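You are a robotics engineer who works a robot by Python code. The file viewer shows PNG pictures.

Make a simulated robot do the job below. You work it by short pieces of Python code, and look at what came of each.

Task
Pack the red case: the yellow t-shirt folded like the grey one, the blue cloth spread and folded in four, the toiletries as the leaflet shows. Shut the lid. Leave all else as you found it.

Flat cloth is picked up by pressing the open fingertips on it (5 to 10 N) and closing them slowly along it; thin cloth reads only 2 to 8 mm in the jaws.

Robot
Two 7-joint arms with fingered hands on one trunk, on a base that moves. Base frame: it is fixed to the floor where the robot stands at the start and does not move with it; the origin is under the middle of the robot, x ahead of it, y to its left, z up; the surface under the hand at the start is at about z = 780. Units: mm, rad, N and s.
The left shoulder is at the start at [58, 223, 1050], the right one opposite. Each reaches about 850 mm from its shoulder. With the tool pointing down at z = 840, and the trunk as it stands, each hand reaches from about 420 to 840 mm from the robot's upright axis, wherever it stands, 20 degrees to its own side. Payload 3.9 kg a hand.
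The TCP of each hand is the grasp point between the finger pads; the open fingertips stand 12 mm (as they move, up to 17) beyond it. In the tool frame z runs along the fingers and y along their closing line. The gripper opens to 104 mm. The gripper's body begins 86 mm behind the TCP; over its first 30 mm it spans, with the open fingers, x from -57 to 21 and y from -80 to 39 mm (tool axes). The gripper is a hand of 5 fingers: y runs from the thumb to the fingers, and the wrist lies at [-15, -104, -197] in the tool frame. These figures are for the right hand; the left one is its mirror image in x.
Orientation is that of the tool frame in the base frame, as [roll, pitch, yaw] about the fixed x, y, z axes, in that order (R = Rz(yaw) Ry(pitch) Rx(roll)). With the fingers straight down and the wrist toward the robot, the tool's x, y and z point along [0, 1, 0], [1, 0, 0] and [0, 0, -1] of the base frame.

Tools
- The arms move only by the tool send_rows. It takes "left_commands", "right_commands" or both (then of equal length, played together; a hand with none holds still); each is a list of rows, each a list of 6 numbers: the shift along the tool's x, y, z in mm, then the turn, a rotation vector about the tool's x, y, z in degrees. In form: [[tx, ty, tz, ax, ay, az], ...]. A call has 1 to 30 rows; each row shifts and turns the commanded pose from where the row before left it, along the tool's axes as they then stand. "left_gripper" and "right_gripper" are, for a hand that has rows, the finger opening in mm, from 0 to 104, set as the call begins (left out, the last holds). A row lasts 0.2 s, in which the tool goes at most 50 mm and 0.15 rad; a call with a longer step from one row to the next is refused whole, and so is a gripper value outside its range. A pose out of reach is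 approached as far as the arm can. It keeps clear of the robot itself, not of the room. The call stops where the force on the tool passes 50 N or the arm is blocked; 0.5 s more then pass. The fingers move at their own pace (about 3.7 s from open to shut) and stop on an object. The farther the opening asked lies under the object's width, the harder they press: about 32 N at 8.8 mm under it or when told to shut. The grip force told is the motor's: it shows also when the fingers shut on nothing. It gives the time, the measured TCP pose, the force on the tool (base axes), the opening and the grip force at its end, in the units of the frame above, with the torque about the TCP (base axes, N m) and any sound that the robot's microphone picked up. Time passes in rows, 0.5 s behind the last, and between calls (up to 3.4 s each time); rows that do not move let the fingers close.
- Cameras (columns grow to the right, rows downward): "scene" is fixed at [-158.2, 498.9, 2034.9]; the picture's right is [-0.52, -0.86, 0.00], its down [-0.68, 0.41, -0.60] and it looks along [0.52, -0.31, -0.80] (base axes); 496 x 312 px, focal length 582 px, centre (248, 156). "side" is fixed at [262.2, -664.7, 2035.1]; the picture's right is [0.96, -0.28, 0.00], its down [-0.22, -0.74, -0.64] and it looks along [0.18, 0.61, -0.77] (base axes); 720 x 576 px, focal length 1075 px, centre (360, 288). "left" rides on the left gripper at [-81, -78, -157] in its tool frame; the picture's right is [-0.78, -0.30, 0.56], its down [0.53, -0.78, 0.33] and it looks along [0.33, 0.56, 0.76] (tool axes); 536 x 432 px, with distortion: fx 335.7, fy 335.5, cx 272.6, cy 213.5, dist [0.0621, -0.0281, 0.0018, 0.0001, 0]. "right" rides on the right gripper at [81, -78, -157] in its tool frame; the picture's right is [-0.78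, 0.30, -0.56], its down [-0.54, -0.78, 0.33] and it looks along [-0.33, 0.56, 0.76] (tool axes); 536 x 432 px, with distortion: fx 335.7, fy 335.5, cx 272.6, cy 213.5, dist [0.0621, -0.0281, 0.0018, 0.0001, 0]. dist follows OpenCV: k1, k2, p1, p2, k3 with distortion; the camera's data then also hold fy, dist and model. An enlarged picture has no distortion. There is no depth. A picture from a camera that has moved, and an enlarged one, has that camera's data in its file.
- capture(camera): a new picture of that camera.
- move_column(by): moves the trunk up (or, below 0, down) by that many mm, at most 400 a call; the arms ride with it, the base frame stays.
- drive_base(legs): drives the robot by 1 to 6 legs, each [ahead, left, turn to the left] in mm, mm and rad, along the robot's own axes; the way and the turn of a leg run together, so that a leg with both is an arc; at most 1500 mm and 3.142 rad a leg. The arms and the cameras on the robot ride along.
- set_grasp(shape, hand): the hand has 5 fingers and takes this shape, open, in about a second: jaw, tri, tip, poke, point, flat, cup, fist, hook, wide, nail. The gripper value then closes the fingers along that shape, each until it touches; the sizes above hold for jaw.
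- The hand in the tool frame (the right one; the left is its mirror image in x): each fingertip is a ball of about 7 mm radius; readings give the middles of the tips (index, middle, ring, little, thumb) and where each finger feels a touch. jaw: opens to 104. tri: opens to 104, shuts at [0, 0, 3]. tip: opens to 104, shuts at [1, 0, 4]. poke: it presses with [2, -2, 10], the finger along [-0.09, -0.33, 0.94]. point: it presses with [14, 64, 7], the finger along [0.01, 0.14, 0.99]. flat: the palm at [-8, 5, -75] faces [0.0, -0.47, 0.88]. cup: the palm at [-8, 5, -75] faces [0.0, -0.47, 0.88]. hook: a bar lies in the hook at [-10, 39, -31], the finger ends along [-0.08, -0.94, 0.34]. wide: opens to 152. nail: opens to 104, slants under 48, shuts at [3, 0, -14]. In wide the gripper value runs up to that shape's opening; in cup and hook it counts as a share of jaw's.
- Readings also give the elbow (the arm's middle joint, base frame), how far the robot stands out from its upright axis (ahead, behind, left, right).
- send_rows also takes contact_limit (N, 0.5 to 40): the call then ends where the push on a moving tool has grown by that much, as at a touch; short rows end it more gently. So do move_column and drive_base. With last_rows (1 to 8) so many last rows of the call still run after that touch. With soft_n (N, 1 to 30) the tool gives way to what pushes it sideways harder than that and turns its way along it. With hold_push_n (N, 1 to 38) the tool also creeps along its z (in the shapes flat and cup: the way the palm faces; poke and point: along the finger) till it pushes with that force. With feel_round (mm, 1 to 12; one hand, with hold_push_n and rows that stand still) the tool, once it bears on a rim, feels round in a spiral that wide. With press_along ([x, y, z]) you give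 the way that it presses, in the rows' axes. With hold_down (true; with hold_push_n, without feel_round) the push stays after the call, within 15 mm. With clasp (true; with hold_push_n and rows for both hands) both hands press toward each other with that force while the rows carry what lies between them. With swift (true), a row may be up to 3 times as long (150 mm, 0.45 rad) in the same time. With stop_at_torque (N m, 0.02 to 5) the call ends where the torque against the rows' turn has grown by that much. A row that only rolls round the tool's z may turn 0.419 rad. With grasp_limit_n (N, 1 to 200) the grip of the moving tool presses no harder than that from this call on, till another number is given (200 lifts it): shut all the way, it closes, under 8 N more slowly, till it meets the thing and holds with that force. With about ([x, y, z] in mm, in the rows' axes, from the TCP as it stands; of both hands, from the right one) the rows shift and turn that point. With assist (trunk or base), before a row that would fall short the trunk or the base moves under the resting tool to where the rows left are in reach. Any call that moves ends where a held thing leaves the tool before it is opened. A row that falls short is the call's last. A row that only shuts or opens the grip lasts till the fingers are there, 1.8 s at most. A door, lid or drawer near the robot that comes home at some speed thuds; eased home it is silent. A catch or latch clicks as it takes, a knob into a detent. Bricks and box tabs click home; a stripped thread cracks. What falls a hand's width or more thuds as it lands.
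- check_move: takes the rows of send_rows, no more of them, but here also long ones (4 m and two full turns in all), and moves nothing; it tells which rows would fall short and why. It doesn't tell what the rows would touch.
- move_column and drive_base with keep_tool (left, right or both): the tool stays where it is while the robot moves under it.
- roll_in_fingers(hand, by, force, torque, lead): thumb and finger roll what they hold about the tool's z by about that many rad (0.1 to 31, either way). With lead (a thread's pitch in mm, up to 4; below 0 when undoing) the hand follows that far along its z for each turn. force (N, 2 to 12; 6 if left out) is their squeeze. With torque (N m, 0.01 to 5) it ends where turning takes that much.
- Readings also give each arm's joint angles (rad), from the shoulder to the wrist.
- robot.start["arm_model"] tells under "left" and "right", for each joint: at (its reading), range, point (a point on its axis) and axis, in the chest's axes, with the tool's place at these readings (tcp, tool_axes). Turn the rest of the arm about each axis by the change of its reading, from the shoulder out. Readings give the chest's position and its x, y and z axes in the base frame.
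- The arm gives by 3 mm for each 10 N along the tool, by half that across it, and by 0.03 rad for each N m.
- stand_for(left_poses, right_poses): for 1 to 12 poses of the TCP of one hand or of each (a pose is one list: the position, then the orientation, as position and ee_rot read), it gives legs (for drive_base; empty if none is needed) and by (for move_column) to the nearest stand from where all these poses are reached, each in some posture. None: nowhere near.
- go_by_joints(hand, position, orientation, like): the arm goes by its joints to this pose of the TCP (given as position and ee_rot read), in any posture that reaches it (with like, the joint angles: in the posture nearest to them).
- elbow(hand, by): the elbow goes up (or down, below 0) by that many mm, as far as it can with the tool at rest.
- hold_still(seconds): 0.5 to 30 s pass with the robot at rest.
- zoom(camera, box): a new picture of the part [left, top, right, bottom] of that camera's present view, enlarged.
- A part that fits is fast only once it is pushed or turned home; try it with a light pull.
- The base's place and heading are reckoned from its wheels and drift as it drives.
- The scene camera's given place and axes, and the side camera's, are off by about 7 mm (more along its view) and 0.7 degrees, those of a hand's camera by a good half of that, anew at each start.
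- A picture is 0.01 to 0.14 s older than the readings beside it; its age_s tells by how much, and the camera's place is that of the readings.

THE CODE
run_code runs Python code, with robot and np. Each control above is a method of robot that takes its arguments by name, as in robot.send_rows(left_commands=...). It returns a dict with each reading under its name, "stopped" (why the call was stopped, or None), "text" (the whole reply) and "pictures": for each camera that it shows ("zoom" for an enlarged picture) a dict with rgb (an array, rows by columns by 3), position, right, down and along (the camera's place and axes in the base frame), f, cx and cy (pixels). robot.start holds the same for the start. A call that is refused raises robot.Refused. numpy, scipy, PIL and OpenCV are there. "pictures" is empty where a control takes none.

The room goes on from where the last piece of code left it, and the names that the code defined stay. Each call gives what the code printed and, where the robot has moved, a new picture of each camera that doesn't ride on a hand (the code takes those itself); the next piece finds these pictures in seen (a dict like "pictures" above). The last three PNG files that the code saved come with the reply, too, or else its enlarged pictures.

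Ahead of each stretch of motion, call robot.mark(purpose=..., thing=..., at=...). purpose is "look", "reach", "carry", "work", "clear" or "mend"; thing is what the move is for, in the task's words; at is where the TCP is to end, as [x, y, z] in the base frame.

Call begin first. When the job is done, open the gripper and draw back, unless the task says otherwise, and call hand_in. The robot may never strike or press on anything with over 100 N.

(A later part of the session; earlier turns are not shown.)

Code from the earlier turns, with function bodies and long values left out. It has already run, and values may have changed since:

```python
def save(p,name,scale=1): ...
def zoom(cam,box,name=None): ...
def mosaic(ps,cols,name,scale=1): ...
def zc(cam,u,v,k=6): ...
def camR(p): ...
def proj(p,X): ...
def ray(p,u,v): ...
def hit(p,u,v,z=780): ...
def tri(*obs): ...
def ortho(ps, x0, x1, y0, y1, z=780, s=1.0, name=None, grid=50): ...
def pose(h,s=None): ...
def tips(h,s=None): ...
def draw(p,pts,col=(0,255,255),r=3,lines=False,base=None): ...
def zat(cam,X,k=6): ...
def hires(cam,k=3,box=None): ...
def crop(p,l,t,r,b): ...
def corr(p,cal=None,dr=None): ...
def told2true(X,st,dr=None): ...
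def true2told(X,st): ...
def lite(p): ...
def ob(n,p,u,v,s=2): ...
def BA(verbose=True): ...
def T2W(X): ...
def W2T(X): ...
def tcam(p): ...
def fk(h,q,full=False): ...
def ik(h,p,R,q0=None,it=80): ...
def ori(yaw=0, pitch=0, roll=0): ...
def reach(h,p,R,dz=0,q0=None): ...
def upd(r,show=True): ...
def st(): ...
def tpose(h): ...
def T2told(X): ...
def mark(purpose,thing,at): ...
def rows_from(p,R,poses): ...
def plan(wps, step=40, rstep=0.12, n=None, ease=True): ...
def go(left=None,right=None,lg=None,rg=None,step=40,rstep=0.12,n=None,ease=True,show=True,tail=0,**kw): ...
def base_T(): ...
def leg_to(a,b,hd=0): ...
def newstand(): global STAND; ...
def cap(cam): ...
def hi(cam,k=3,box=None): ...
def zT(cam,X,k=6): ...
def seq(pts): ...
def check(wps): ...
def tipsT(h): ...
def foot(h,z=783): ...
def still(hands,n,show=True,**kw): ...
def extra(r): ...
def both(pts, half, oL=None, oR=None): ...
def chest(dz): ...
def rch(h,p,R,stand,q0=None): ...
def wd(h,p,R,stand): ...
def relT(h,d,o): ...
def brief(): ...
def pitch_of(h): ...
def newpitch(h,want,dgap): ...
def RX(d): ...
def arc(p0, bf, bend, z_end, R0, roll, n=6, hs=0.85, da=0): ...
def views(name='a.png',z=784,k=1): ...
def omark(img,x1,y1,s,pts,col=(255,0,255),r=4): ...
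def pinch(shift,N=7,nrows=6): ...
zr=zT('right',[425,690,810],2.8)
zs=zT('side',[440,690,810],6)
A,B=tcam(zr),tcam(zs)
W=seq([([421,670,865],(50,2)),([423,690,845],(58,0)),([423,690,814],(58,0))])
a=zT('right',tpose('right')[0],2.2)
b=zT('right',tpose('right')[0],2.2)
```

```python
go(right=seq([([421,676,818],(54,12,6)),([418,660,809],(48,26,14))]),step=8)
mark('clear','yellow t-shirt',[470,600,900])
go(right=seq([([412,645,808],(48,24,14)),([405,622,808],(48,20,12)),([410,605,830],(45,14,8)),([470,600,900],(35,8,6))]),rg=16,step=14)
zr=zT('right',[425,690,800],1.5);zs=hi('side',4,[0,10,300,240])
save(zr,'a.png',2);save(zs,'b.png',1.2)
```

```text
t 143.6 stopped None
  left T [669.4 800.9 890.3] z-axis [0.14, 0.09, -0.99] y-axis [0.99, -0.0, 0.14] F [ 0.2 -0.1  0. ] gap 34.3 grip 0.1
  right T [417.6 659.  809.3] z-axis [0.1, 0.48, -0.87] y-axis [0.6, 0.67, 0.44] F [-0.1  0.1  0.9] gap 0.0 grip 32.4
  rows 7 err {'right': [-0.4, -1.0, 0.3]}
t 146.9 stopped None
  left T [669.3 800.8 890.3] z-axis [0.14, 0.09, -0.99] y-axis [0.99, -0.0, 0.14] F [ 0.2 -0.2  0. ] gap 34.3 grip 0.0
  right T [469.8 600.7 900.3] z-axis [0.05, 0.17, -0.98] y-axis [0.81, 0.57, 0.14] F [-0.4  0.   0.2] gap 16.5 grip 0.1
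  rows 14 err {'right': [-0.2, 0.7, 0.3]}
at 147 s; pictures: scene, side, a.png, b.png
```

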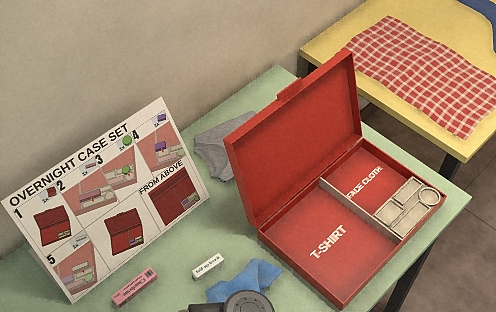

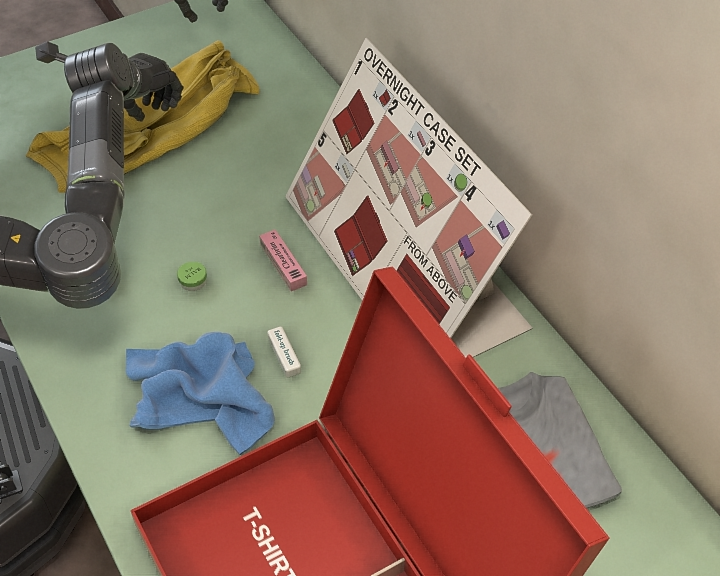

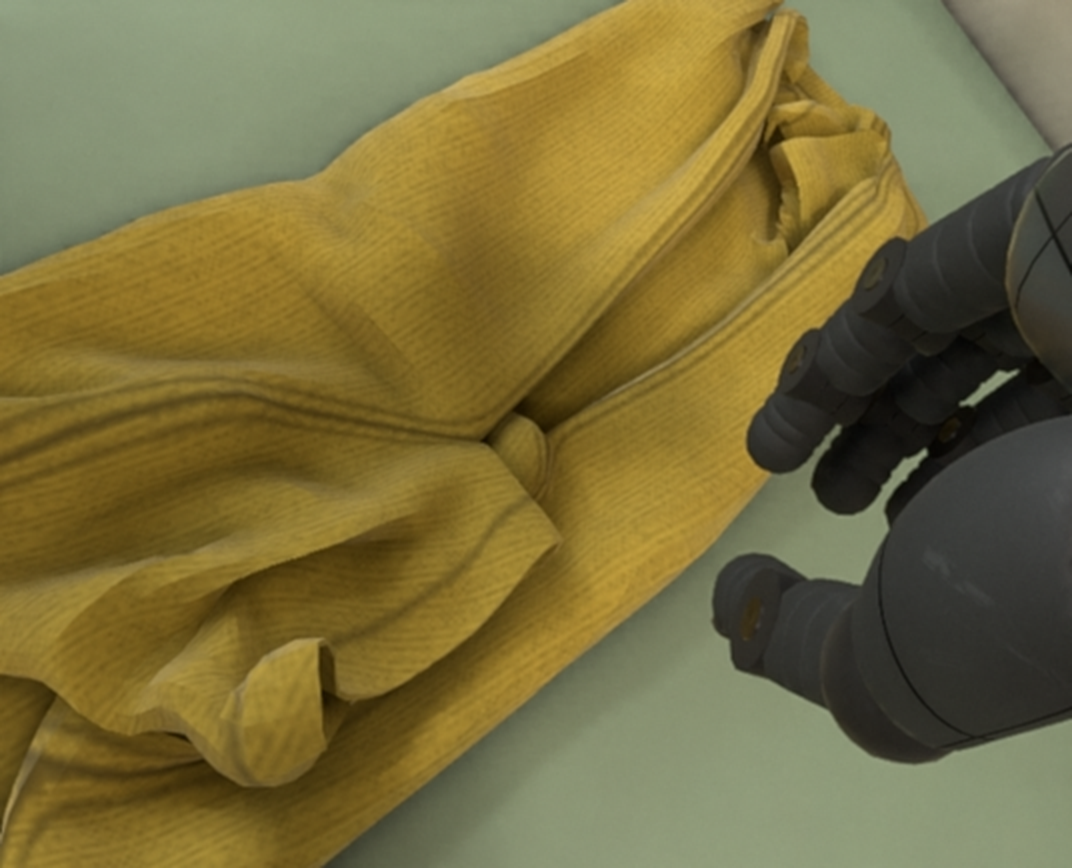

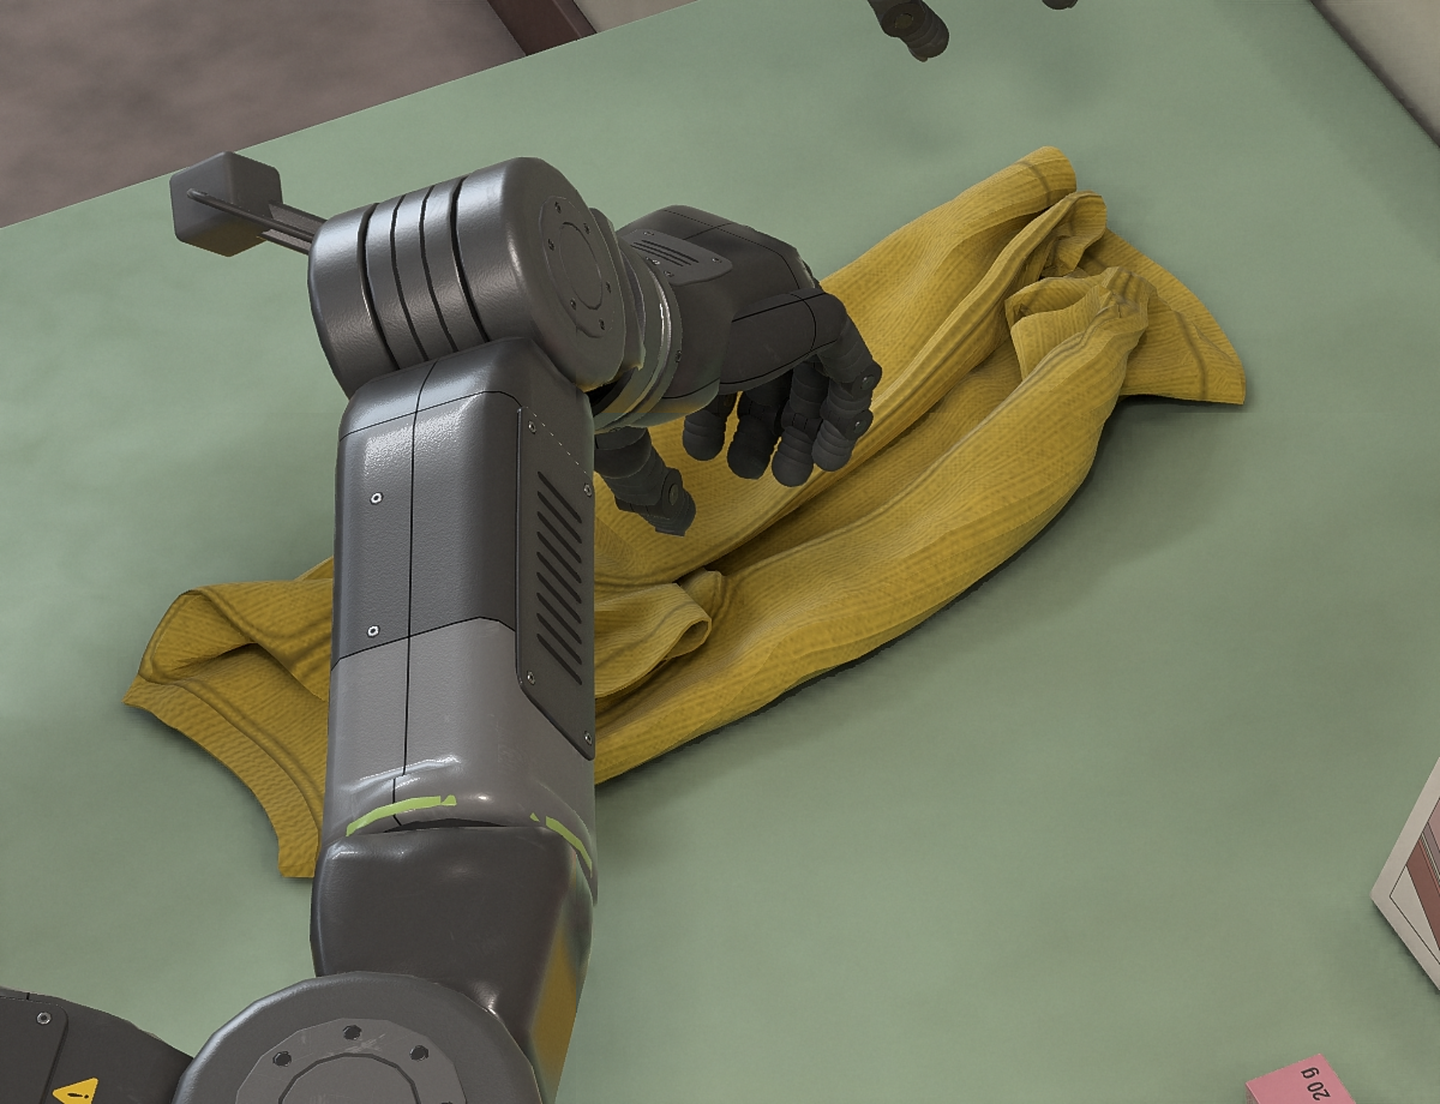

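```python
l,r_=cap('left'),hi('right',2,[0,0,400,432])
mosaic([ortho(tcam(zs),250,760,540,900,792,2.3,None,50),ortho([tcam(r_),tcam(l)],250,760,540,900,792,2.3,None,50)],2,'c.png')
```

```text
at 147 s; pictures: c.png
```

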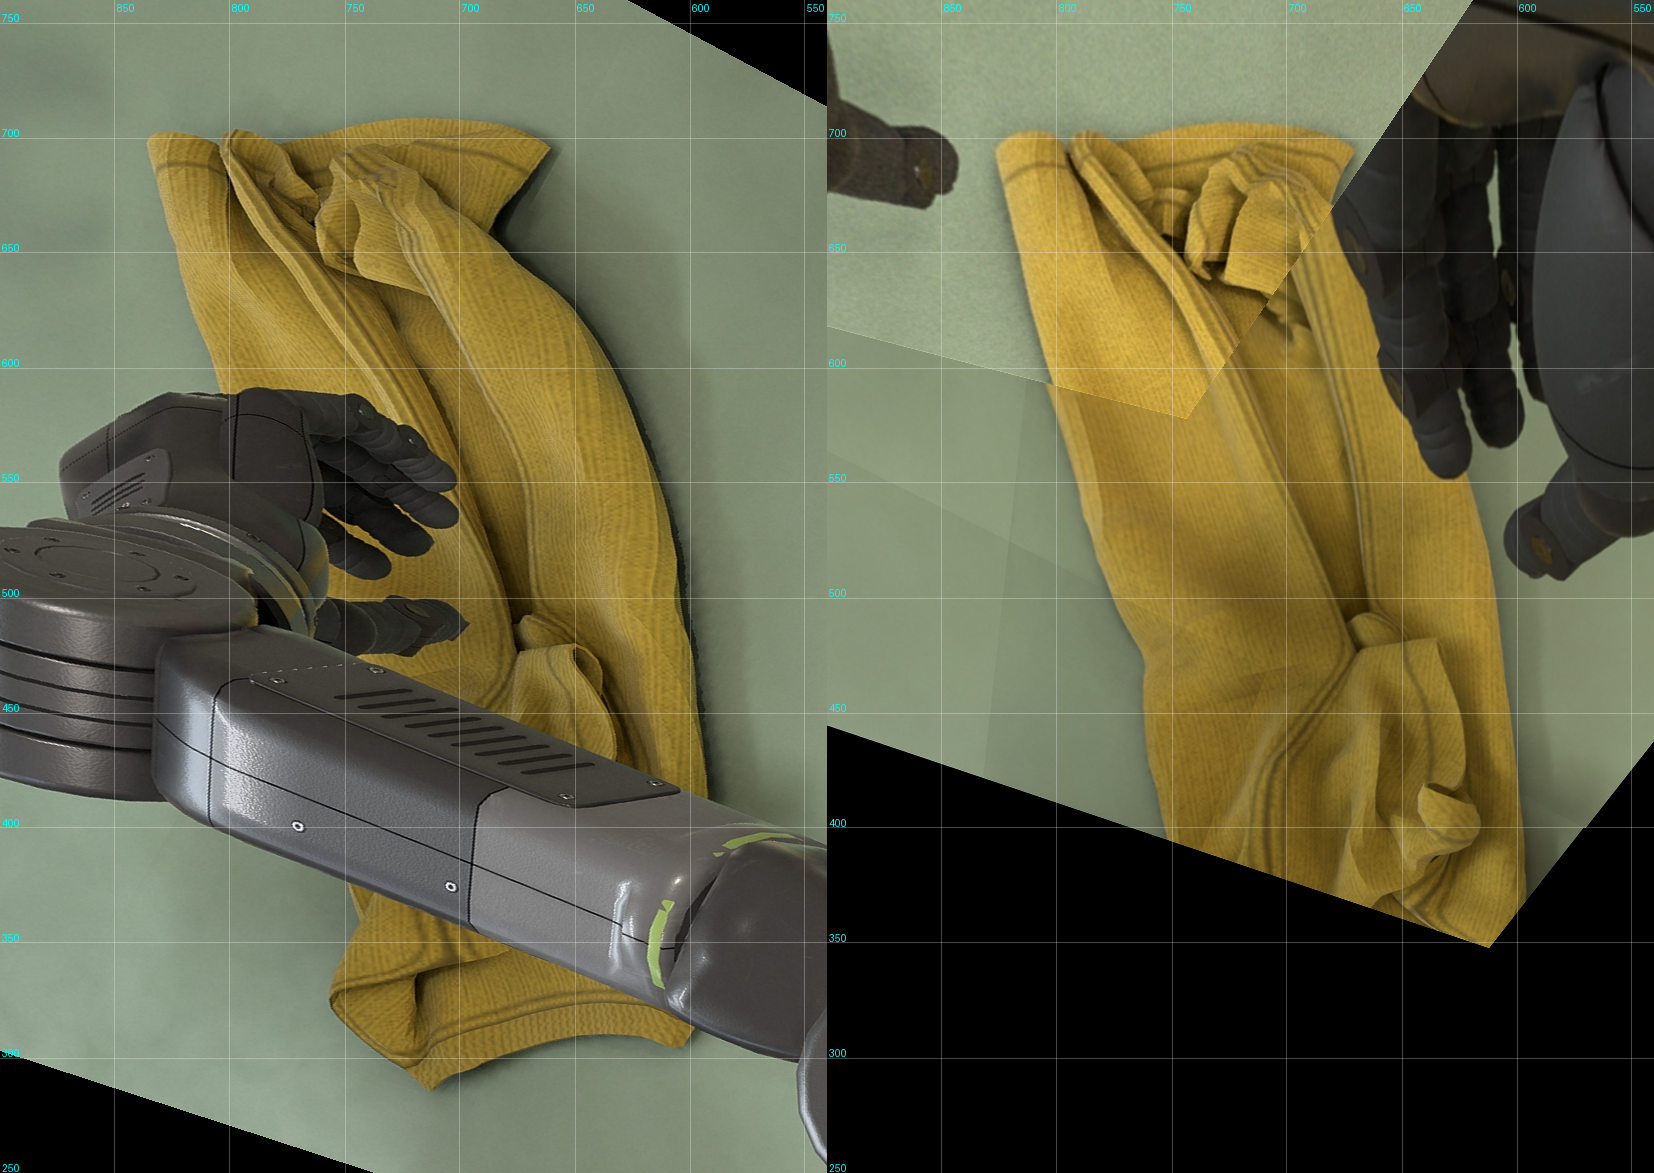

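```python
mark('reach','yellow t-shirt',[684,800,800])
r=upd(robot.drive_base(legs=[leg_to(-20,620,8)]));newstand();print(base_T())
Wl=seq([([675,880,880],(-2,5,-5)),([682,800,848],(-6,2,-10))]);Wr=seq([([590,680,885],(38,4,8)),([686,698,848],(30,2,10))])
r=check({'left':Wl+seq([([682,800,798],(-6,2,-10))]),'right':Wr+seq([([686,698,798],(30,2,10))])})
if 'every row' in r['text']:
    go(left=Wl,right=Wr,lg=40,rg=40,step=30)
    l1=zT('left',[680,780,795],1.8);r1=zT('right',[680,720,795],1.8)
    mosaic([draw(tcam(l1),foot('left',790)),draw(tcam(r1),foot('right',790))],2,'a.png',1.6)
    mosaic([omark(ortho(tcam(p),600,760,640,860,792,4,None,20),760,860,4,np.r_[foot('left'),foot('right')]) for p in(l1,r1)],2,'b.png')
```

```text
t 148.6 stopped None
  left T [635.8 938.1 890.1] z-axis [0.11, 0.12, -0.99] y-axis [0.96, 0.26, 0.14] F [ 0.2  0.2 -0.1] gap 34.3 grip 0.0
  right T [495.  692.9 899.9] z-axis [0.01, 0.17, -0.98] y-axis [0.63, 0.76, 0.14] F [-0.2 -0.3  0.1] gap 16.5 grip 0.0
(array([-21.8, 622.2]), np.float64(0.14122344901875586))
every row is in reach
t 150.9 stopped None
  left T [682.4 799.9 847.6] z-axis [0.01, -0.17, -0.98] y-axis [0.99, -0.1, 0.03] F [ 0.3 -0.4  0.2] gap 37.6 grip 0.1
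  right T [685.6 698.3 847.5] z-axis [-0.06, 0.17, -0.98] y-axis [0.87, 0.5, 0.03] F [-0.2 -0.1  0.2] gap 40.1 grip 0.0
  rows 9 err {'left': [0.4, -0.1, -0.4], 'right': [-0.4, 0.3, -0.5]}
at 151 s; pictures: scene, side, a.png, b.png
```

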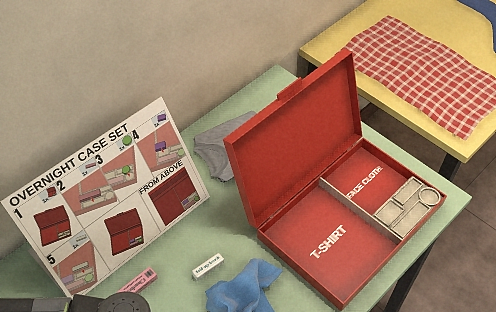

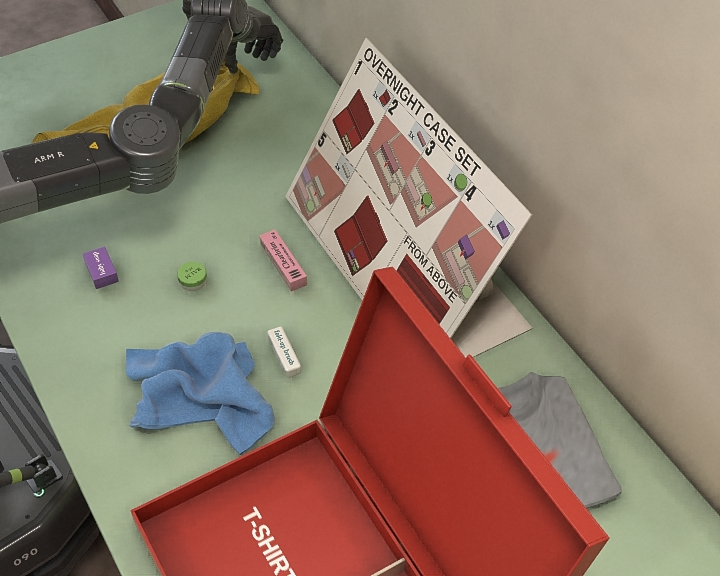

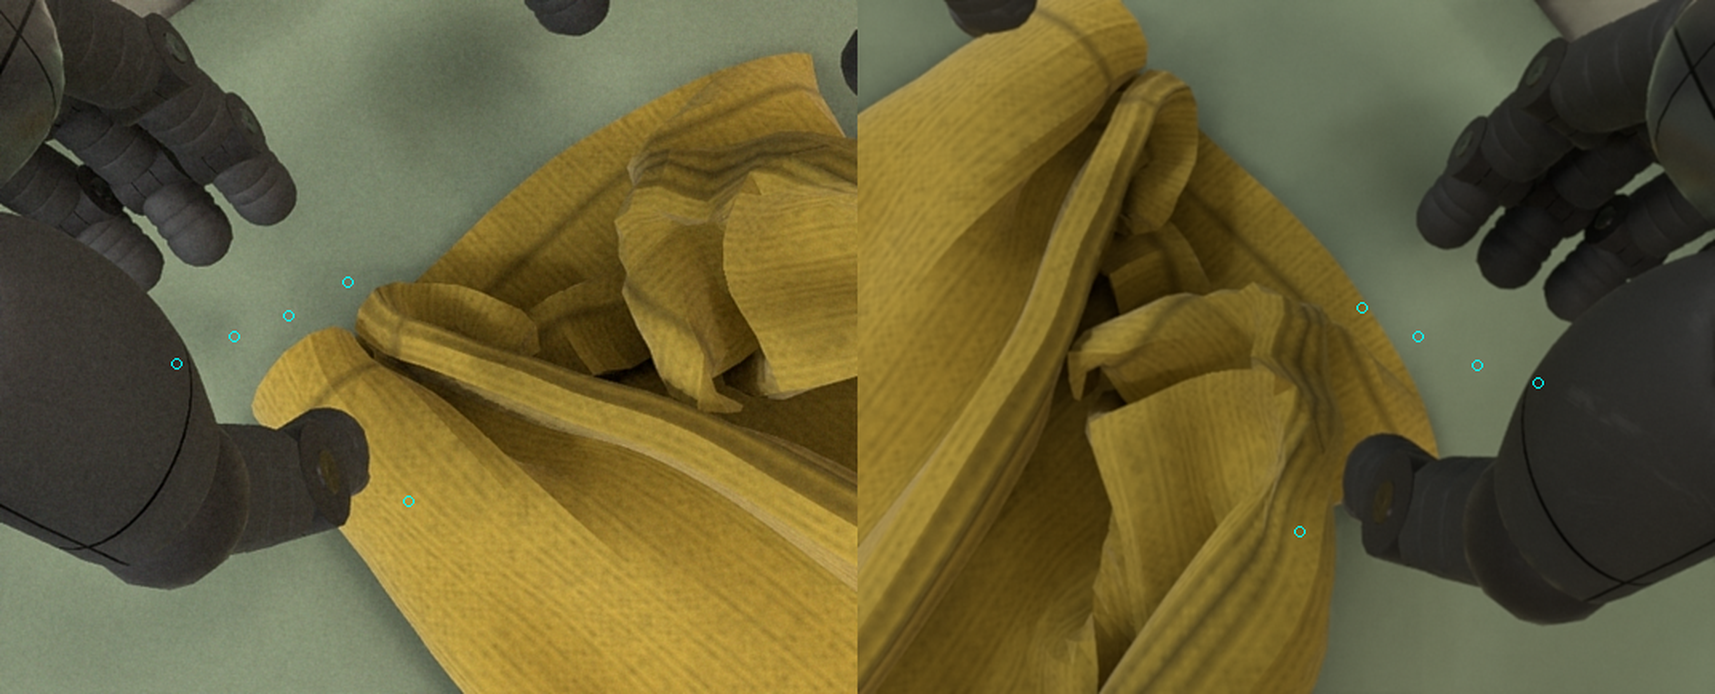

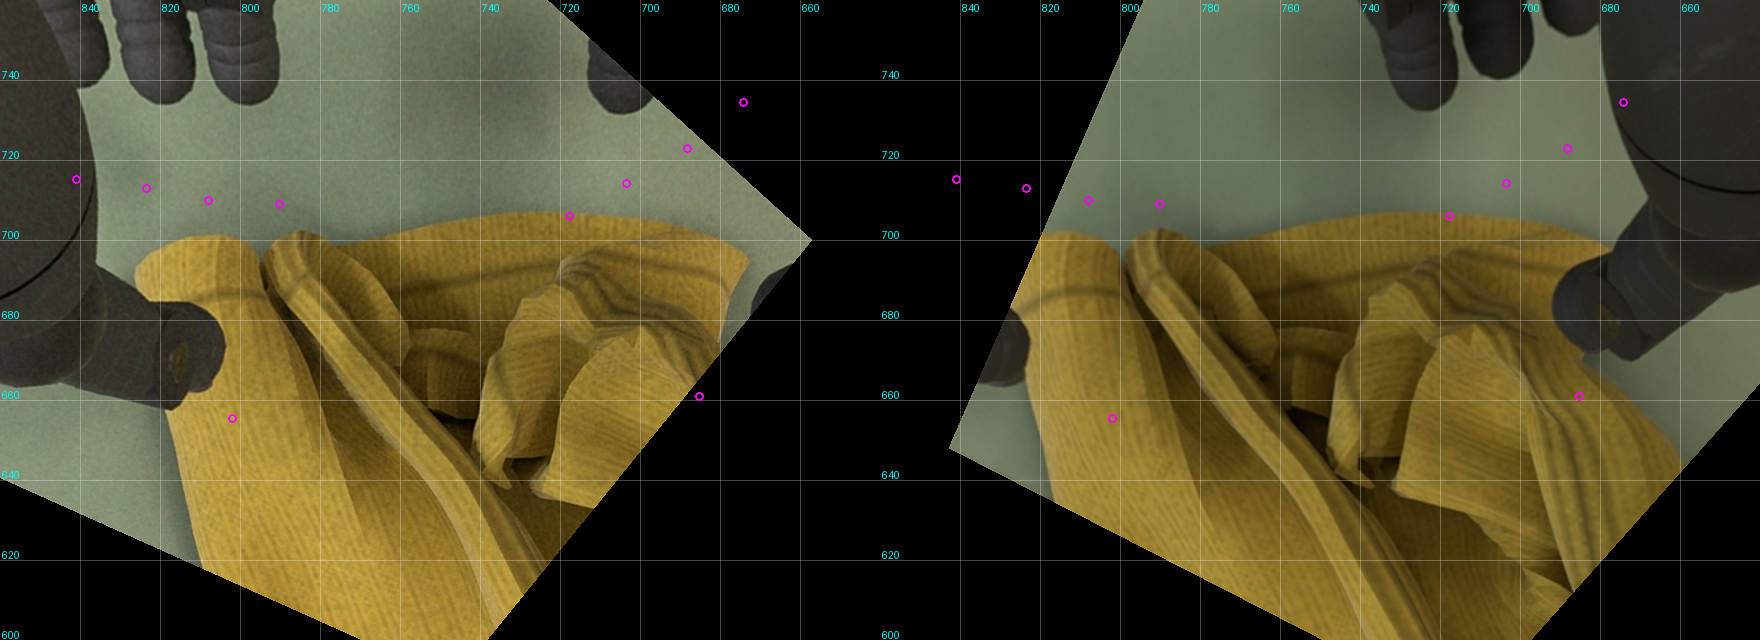

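```python
brief()
```

```text
left tq [0.07, 0.04, 0.02] tips [[708.9, 790.2, 844.8], [709.8, 807.9, 842.4], [713.0, 823.4, 843.2], [655.4, 801.9, 844.0]]
  right tq [-0.01, -0.02, -0.01] tips [[705.9, 717.6, 845.5], [714.0, 703.3, 842.6], [722.9, 688.2, 842.1], [661.0, 685.1, 844.1]]
at 151 s; pictures: none, as the robot has not moved
```

```python
st()
views('a.png')
P=hi('side',3)
O=ortho(tcam(P),230,800,520,900,z=785,s=2.0,name='b.png')
```

```text
t 150.9 stopped None
  left T [682.4 799.9 847.6] z-axis [0.01, -0.17, -0.98] y-axis [0.99, -0.1, 0.03] F [ 0.3 -0.4  0.2] gap 37.6 grip 0.1
  right T [685.6 698.3 847.5] z-axis [-0.06, 0.17, -0.98] y-axis [0.87, 0.5, 0.03] F [-0.2 -0.1  0.2] gap 40.1 grip 0.0
at 151 s; pictures: a.png, b.png
```

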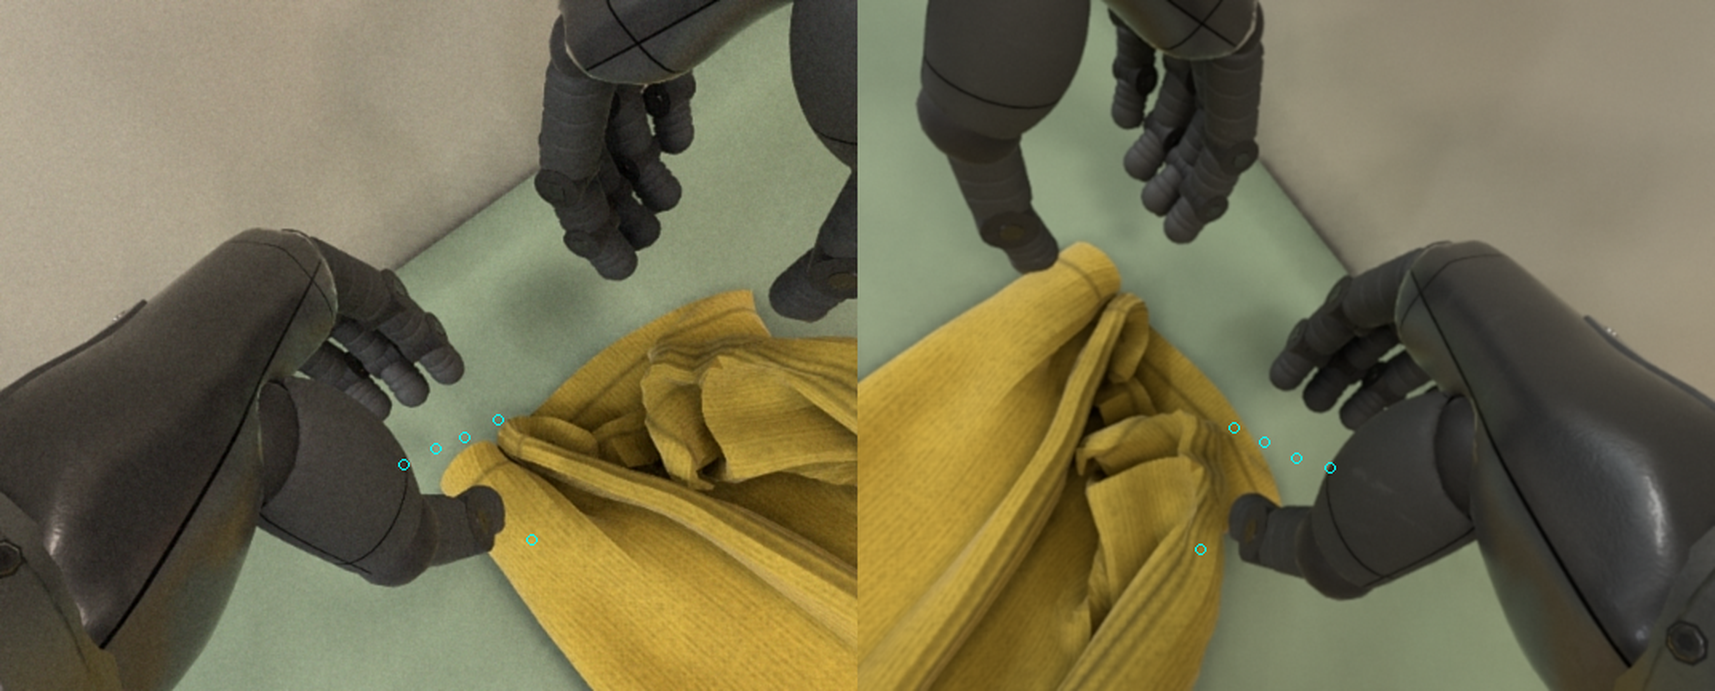

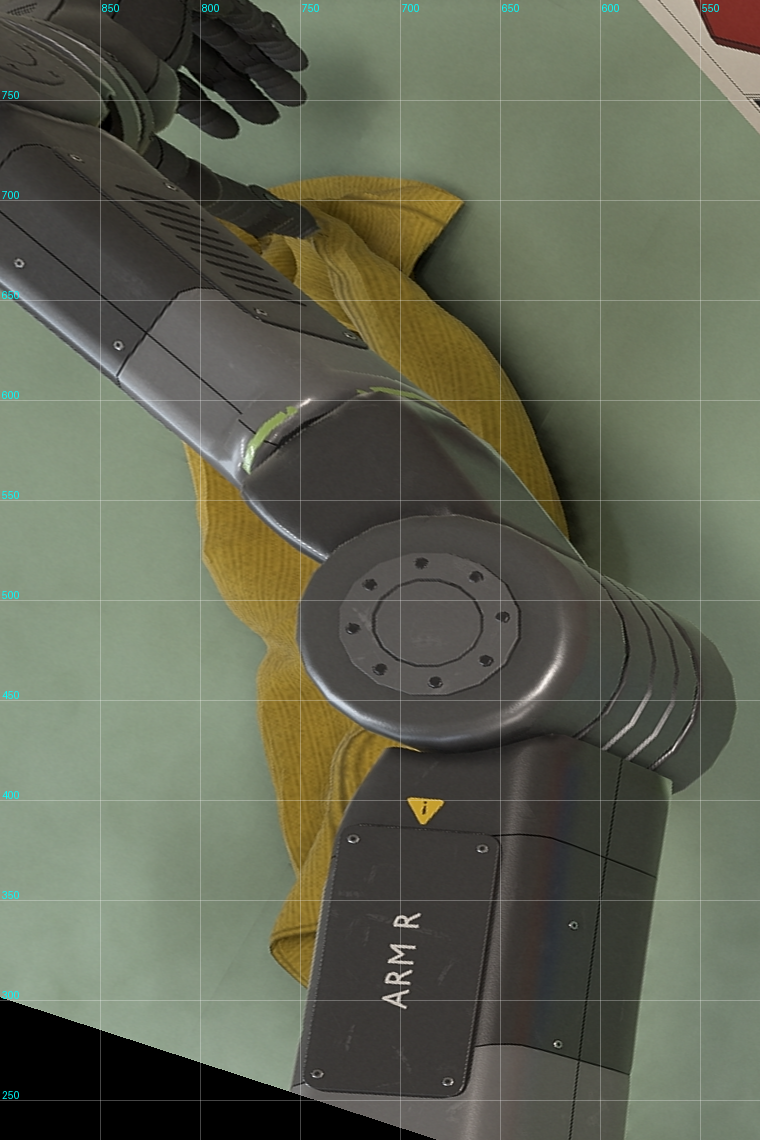

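```python
mark('reach','yellow t-shirt hem',(684,750,796))
go(left=seq([((682,801,800),(-6,2,-10))]),right=seq([((684,705,800),(30,2,10))]),step=20)
r=pinch({'left':(0,0,0),'right':(0,0,0)},N=7)
brief()
views('a.png')
```

```text
t 152.6 stopped None
  left T [681.9 800.8 800.5] z-axis [0.02, -0.18, -0.98] y-axis [0.99, -0.1, 0.04] F [0.3 0.  0.4] gap 37.6 grip 0.1
  right T [684.1 705.3 801. ] z-axis [-0.06, 0.17, -0.98] y-axis [0.86, 0.5, 0.04] F [-0.1  0.   0.6] gap 40.1 grip 0.1
  rows 5 err {'left': [-0.1, -0.2, 0.5], 'right': [0.1, 0.3, 1.0]}
t 157.4 stopped None
  left T [682.6 799.6 795.8] z-axis [0.03, -0.18, -0.98] y-axis [0.99, -0.1, 0.04] F [-0.1  0.3  7.6] gap 0.0 grip 31.9
  right T [683.1 706.7 796.1] z-axis [-0.05, 0.17, -0.98] y-axis [0.86, 0.5, 0.04] F [-0.9 -1.2  7.2] gap 0.0 grip 32.5
  left tq [0.0, 0.12, 0.01] tips [[684.2, 792.3, 792.7], [684.4, 807.1, 790.1], [686.7, 826.7, 790.4], [671.7, 798.0, 793.0]]
  right tq [-0.06, 0.05, 0.01] tips [[685.0, 716.1, 792.3], [690.2, 699.2, 789.0], [697.5, 683.6, 790.2], [674.0, 704.0, 791.4]]
at 158 s; pictures: scene, side, a.png
```

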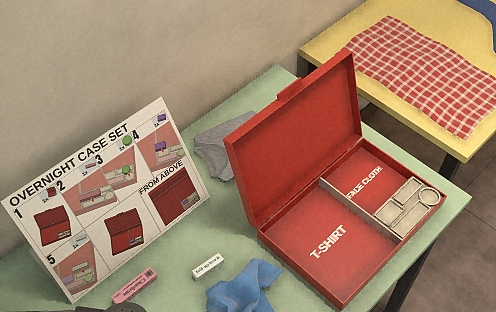

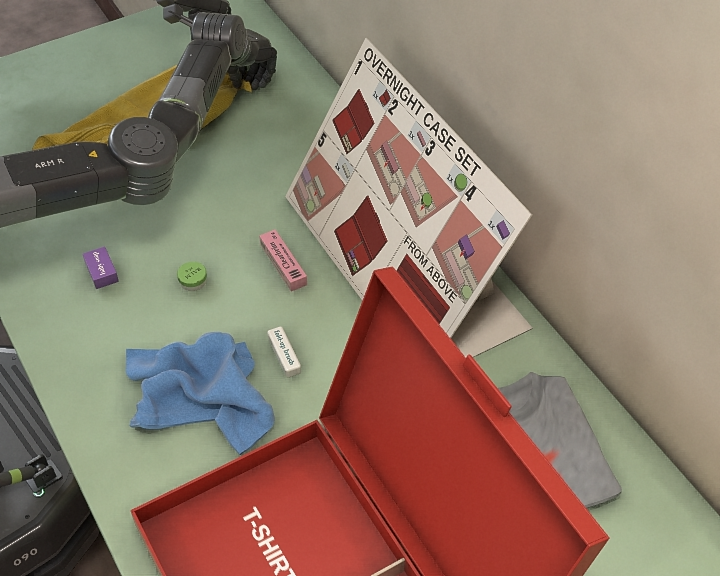

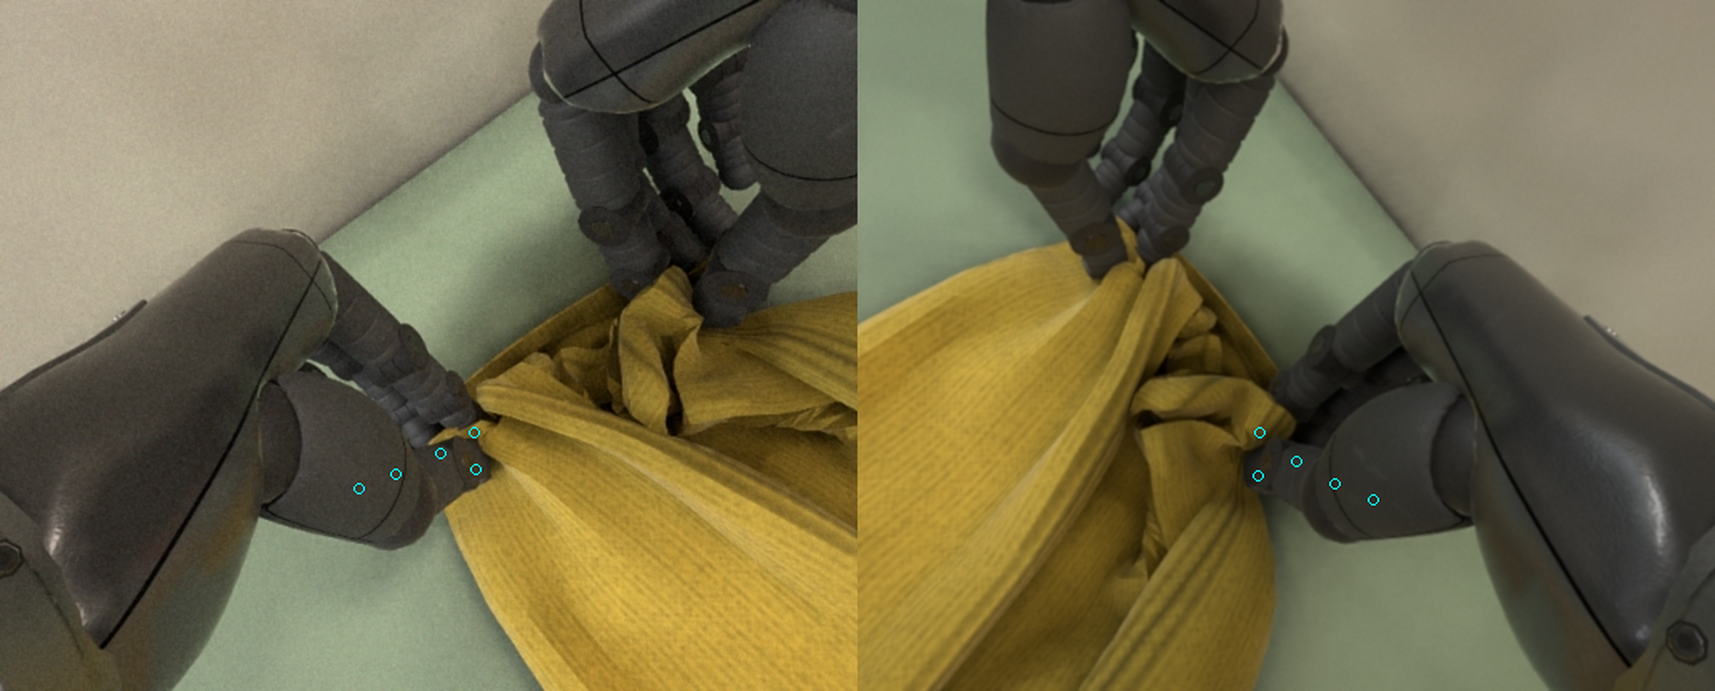

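```python
eu=np.array([0.977,0.211,0]);ev=np.array([-0.211,0.977,0]);C0=np.array([296,657,0.])
def UV(u,v,z): return C0+u*eu+v*ev+[0,0,z]
for h in('left','right'):
    p=tpose(h)[0];print(h,(p-C0)@eu,(p-C0)@ev)
stand=(-158.6,592.7,8.1,0)
print(wd('left',UV(47,55,812),ori(-6,25,-10),stand),wd('right',UV(47,-42,812),ori(30,25,10),stand))
mark('work','yellow t-shirt: fold hem to collar',UV(290,5,900))
go(left=seq([(UV(398,58,815),(-6,3,-10)),(UV(350,58,862),(-6,5,-10)),(UV(300,58,903),(-6,8,-10))]),
   right=seq([(UV(379,-34,815),(30,3,10)),(UV(334,-37,862),(30,5,10)),(UV(287,-40,903),(30,8,10))]),step=18)
views('a.png')
```

```text
left 407.8221020837843 57.723544416347934
right 388.73617729027535 -33.1012151747268
315 335
t 161.1 stopped None
  left T [576.6 777.6 898.5] z-axis [0.12, -0.19, -0.98] y-axis [0.99, -0.1, 0.14] F [ 0.4  0.  -0.1] gap 0.0 grip 32.3
  right T [585.  679.1 899.4] z-axis [0.03, 0.21, -0.98] y-axis [0.86, 0.49, 0.13] F [0.  0.  0.2] gap 0.0 grip 32.0
  rows 11 err {'left': [-0.3, 0.6, -4.5], 'right': [0.2, 0.6, -3.6]}
at 161 s; pictures: scene, side, a.png
```

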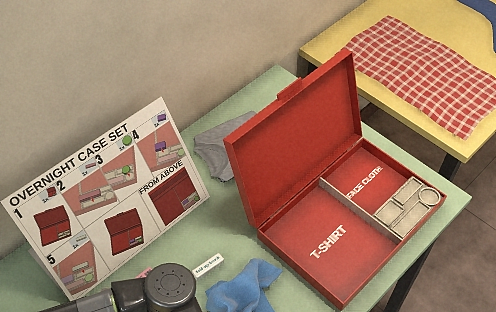

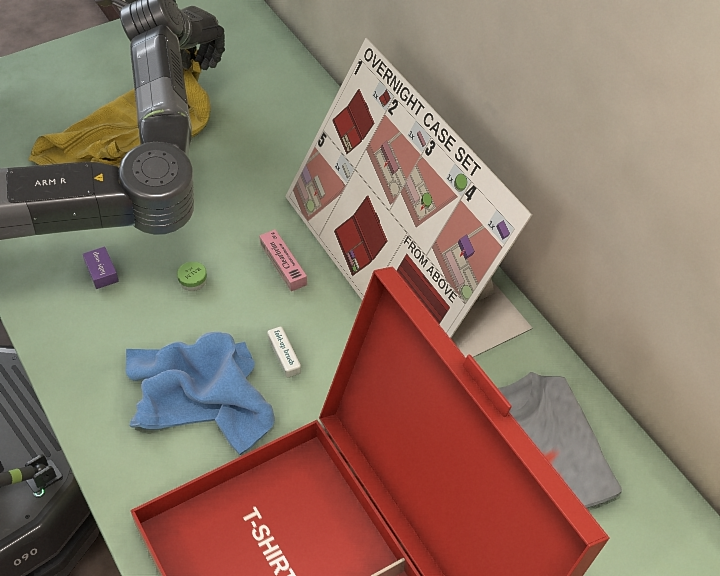

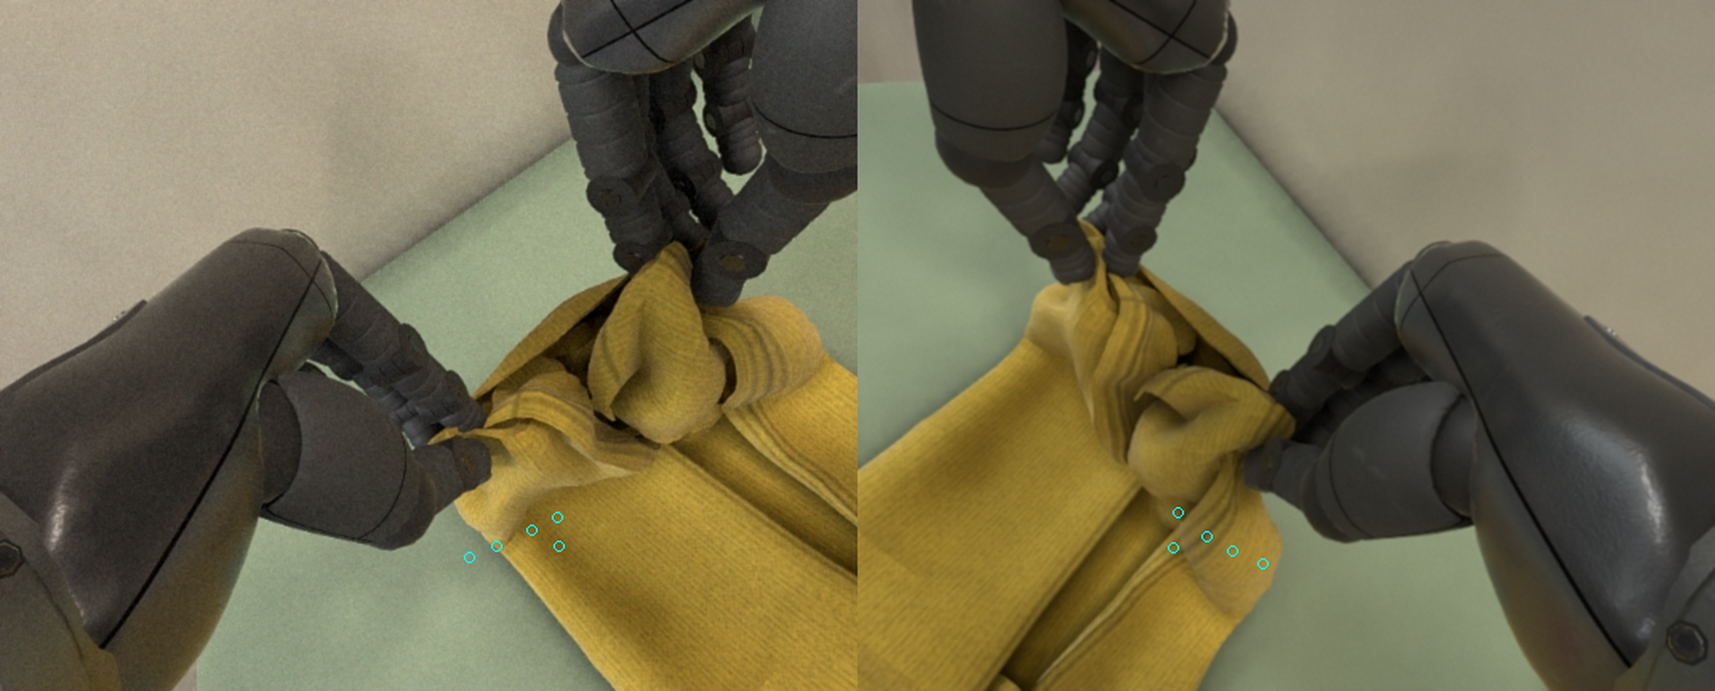

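```python
mark('work','yellow t-shirt: fold hem to collar',UV(155,8,900))
upd(robot.drive_base(legs=[leg_to(-158.6,592.7,8.1)]));newstand()
print(base_T())
views('a.png')
P=hi('side',3)
O=ortho(tcam(P),230,800,520,900,z=785,s=2.0,name='b.png')
```

```text
t 163.2 stopped None
  left T [441.4 745.3 898. ] z-axis [0.12, -0.19, -0.98] y-axis [0.98, -0.1, 0.14] F [ 0.3 -0.2 -0.2] gap 0.0 grip 32.1
  right T [449.9 647.9 898.6] z-axis [0.03, 0.21, -0.98] y-axis [0.86, 0.49, 0.14] F [0.  0.  0.2] gap 0.0 grip 31.3
(array([-157.2,  590.6]), np.float64(0.14322344901875586))
at 163 s; pictures: scene, side, a.png, b.png
```

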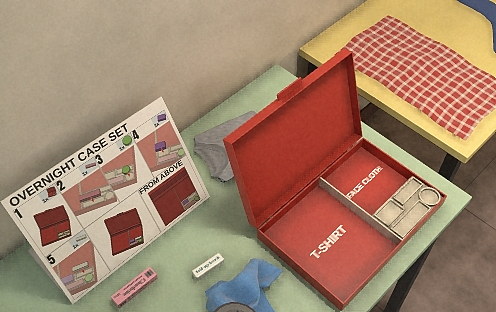

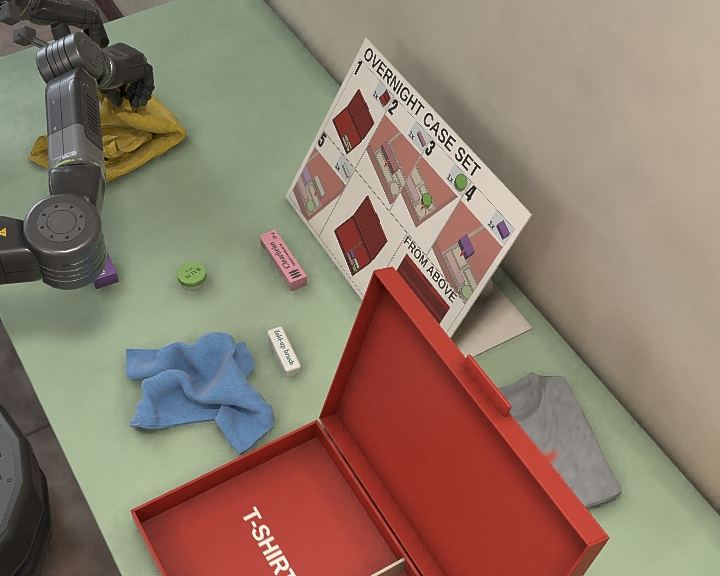

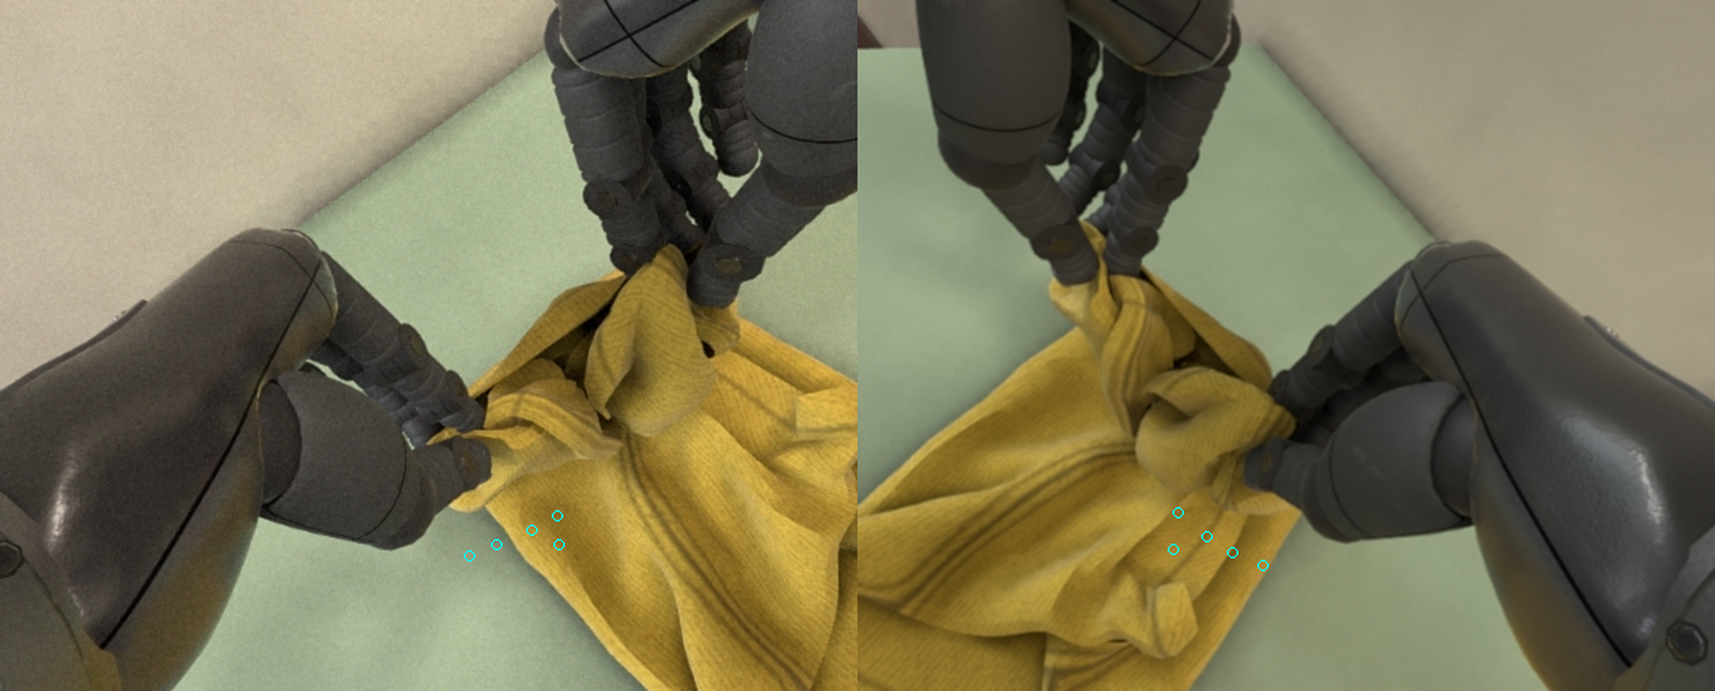

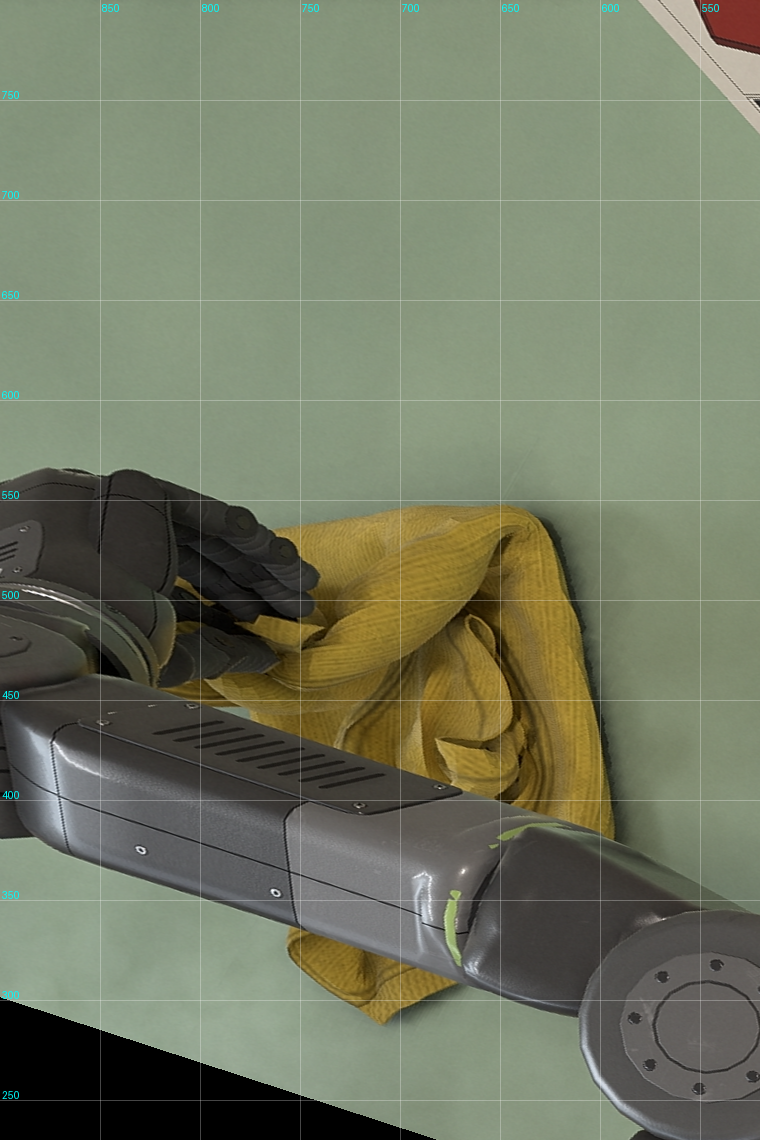

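```python
mark('work','yellow t-shirt: fold hem to collar',UV(52,2,815))
go(left=seq([(UV(105,54,868),(-6,16,-10)),(UV(58,52,822),(-6,24,-10))]),
   right=seq([(UV(96,-45,868),(30,16,10)),(UV(50,-47,822),(30,24,10))]),step=18)
views('a.png')
P=hi('side',3)
O=ortho(tcam(P),230,600,520,900,z=790,s=2.5,name='b.png')
```

```text
t 165.7 stopped None
  left T [341.1 719.9 822.4] z-axis [0.38, -0.21, -0.9] y-axis [0.91, -0.09, 0.41] F [ 0.5 -0.1  0.3] gap 0.0 grip 31.5
  right T [353.8 620.9 822.8] z-axis [0.26, 0.35, -0.9] y-axis [0.79, 0.45, 0.41] F [-0.1 -0.2  0.4] gap 0.0 grip 31.6
  rows 10 err {'left': [-0.6, -0.1, 0.4], 'right': [-0.9, -0.8, 0.8]}
at 168 s; pictures: scene, side, a.png, b.png
```

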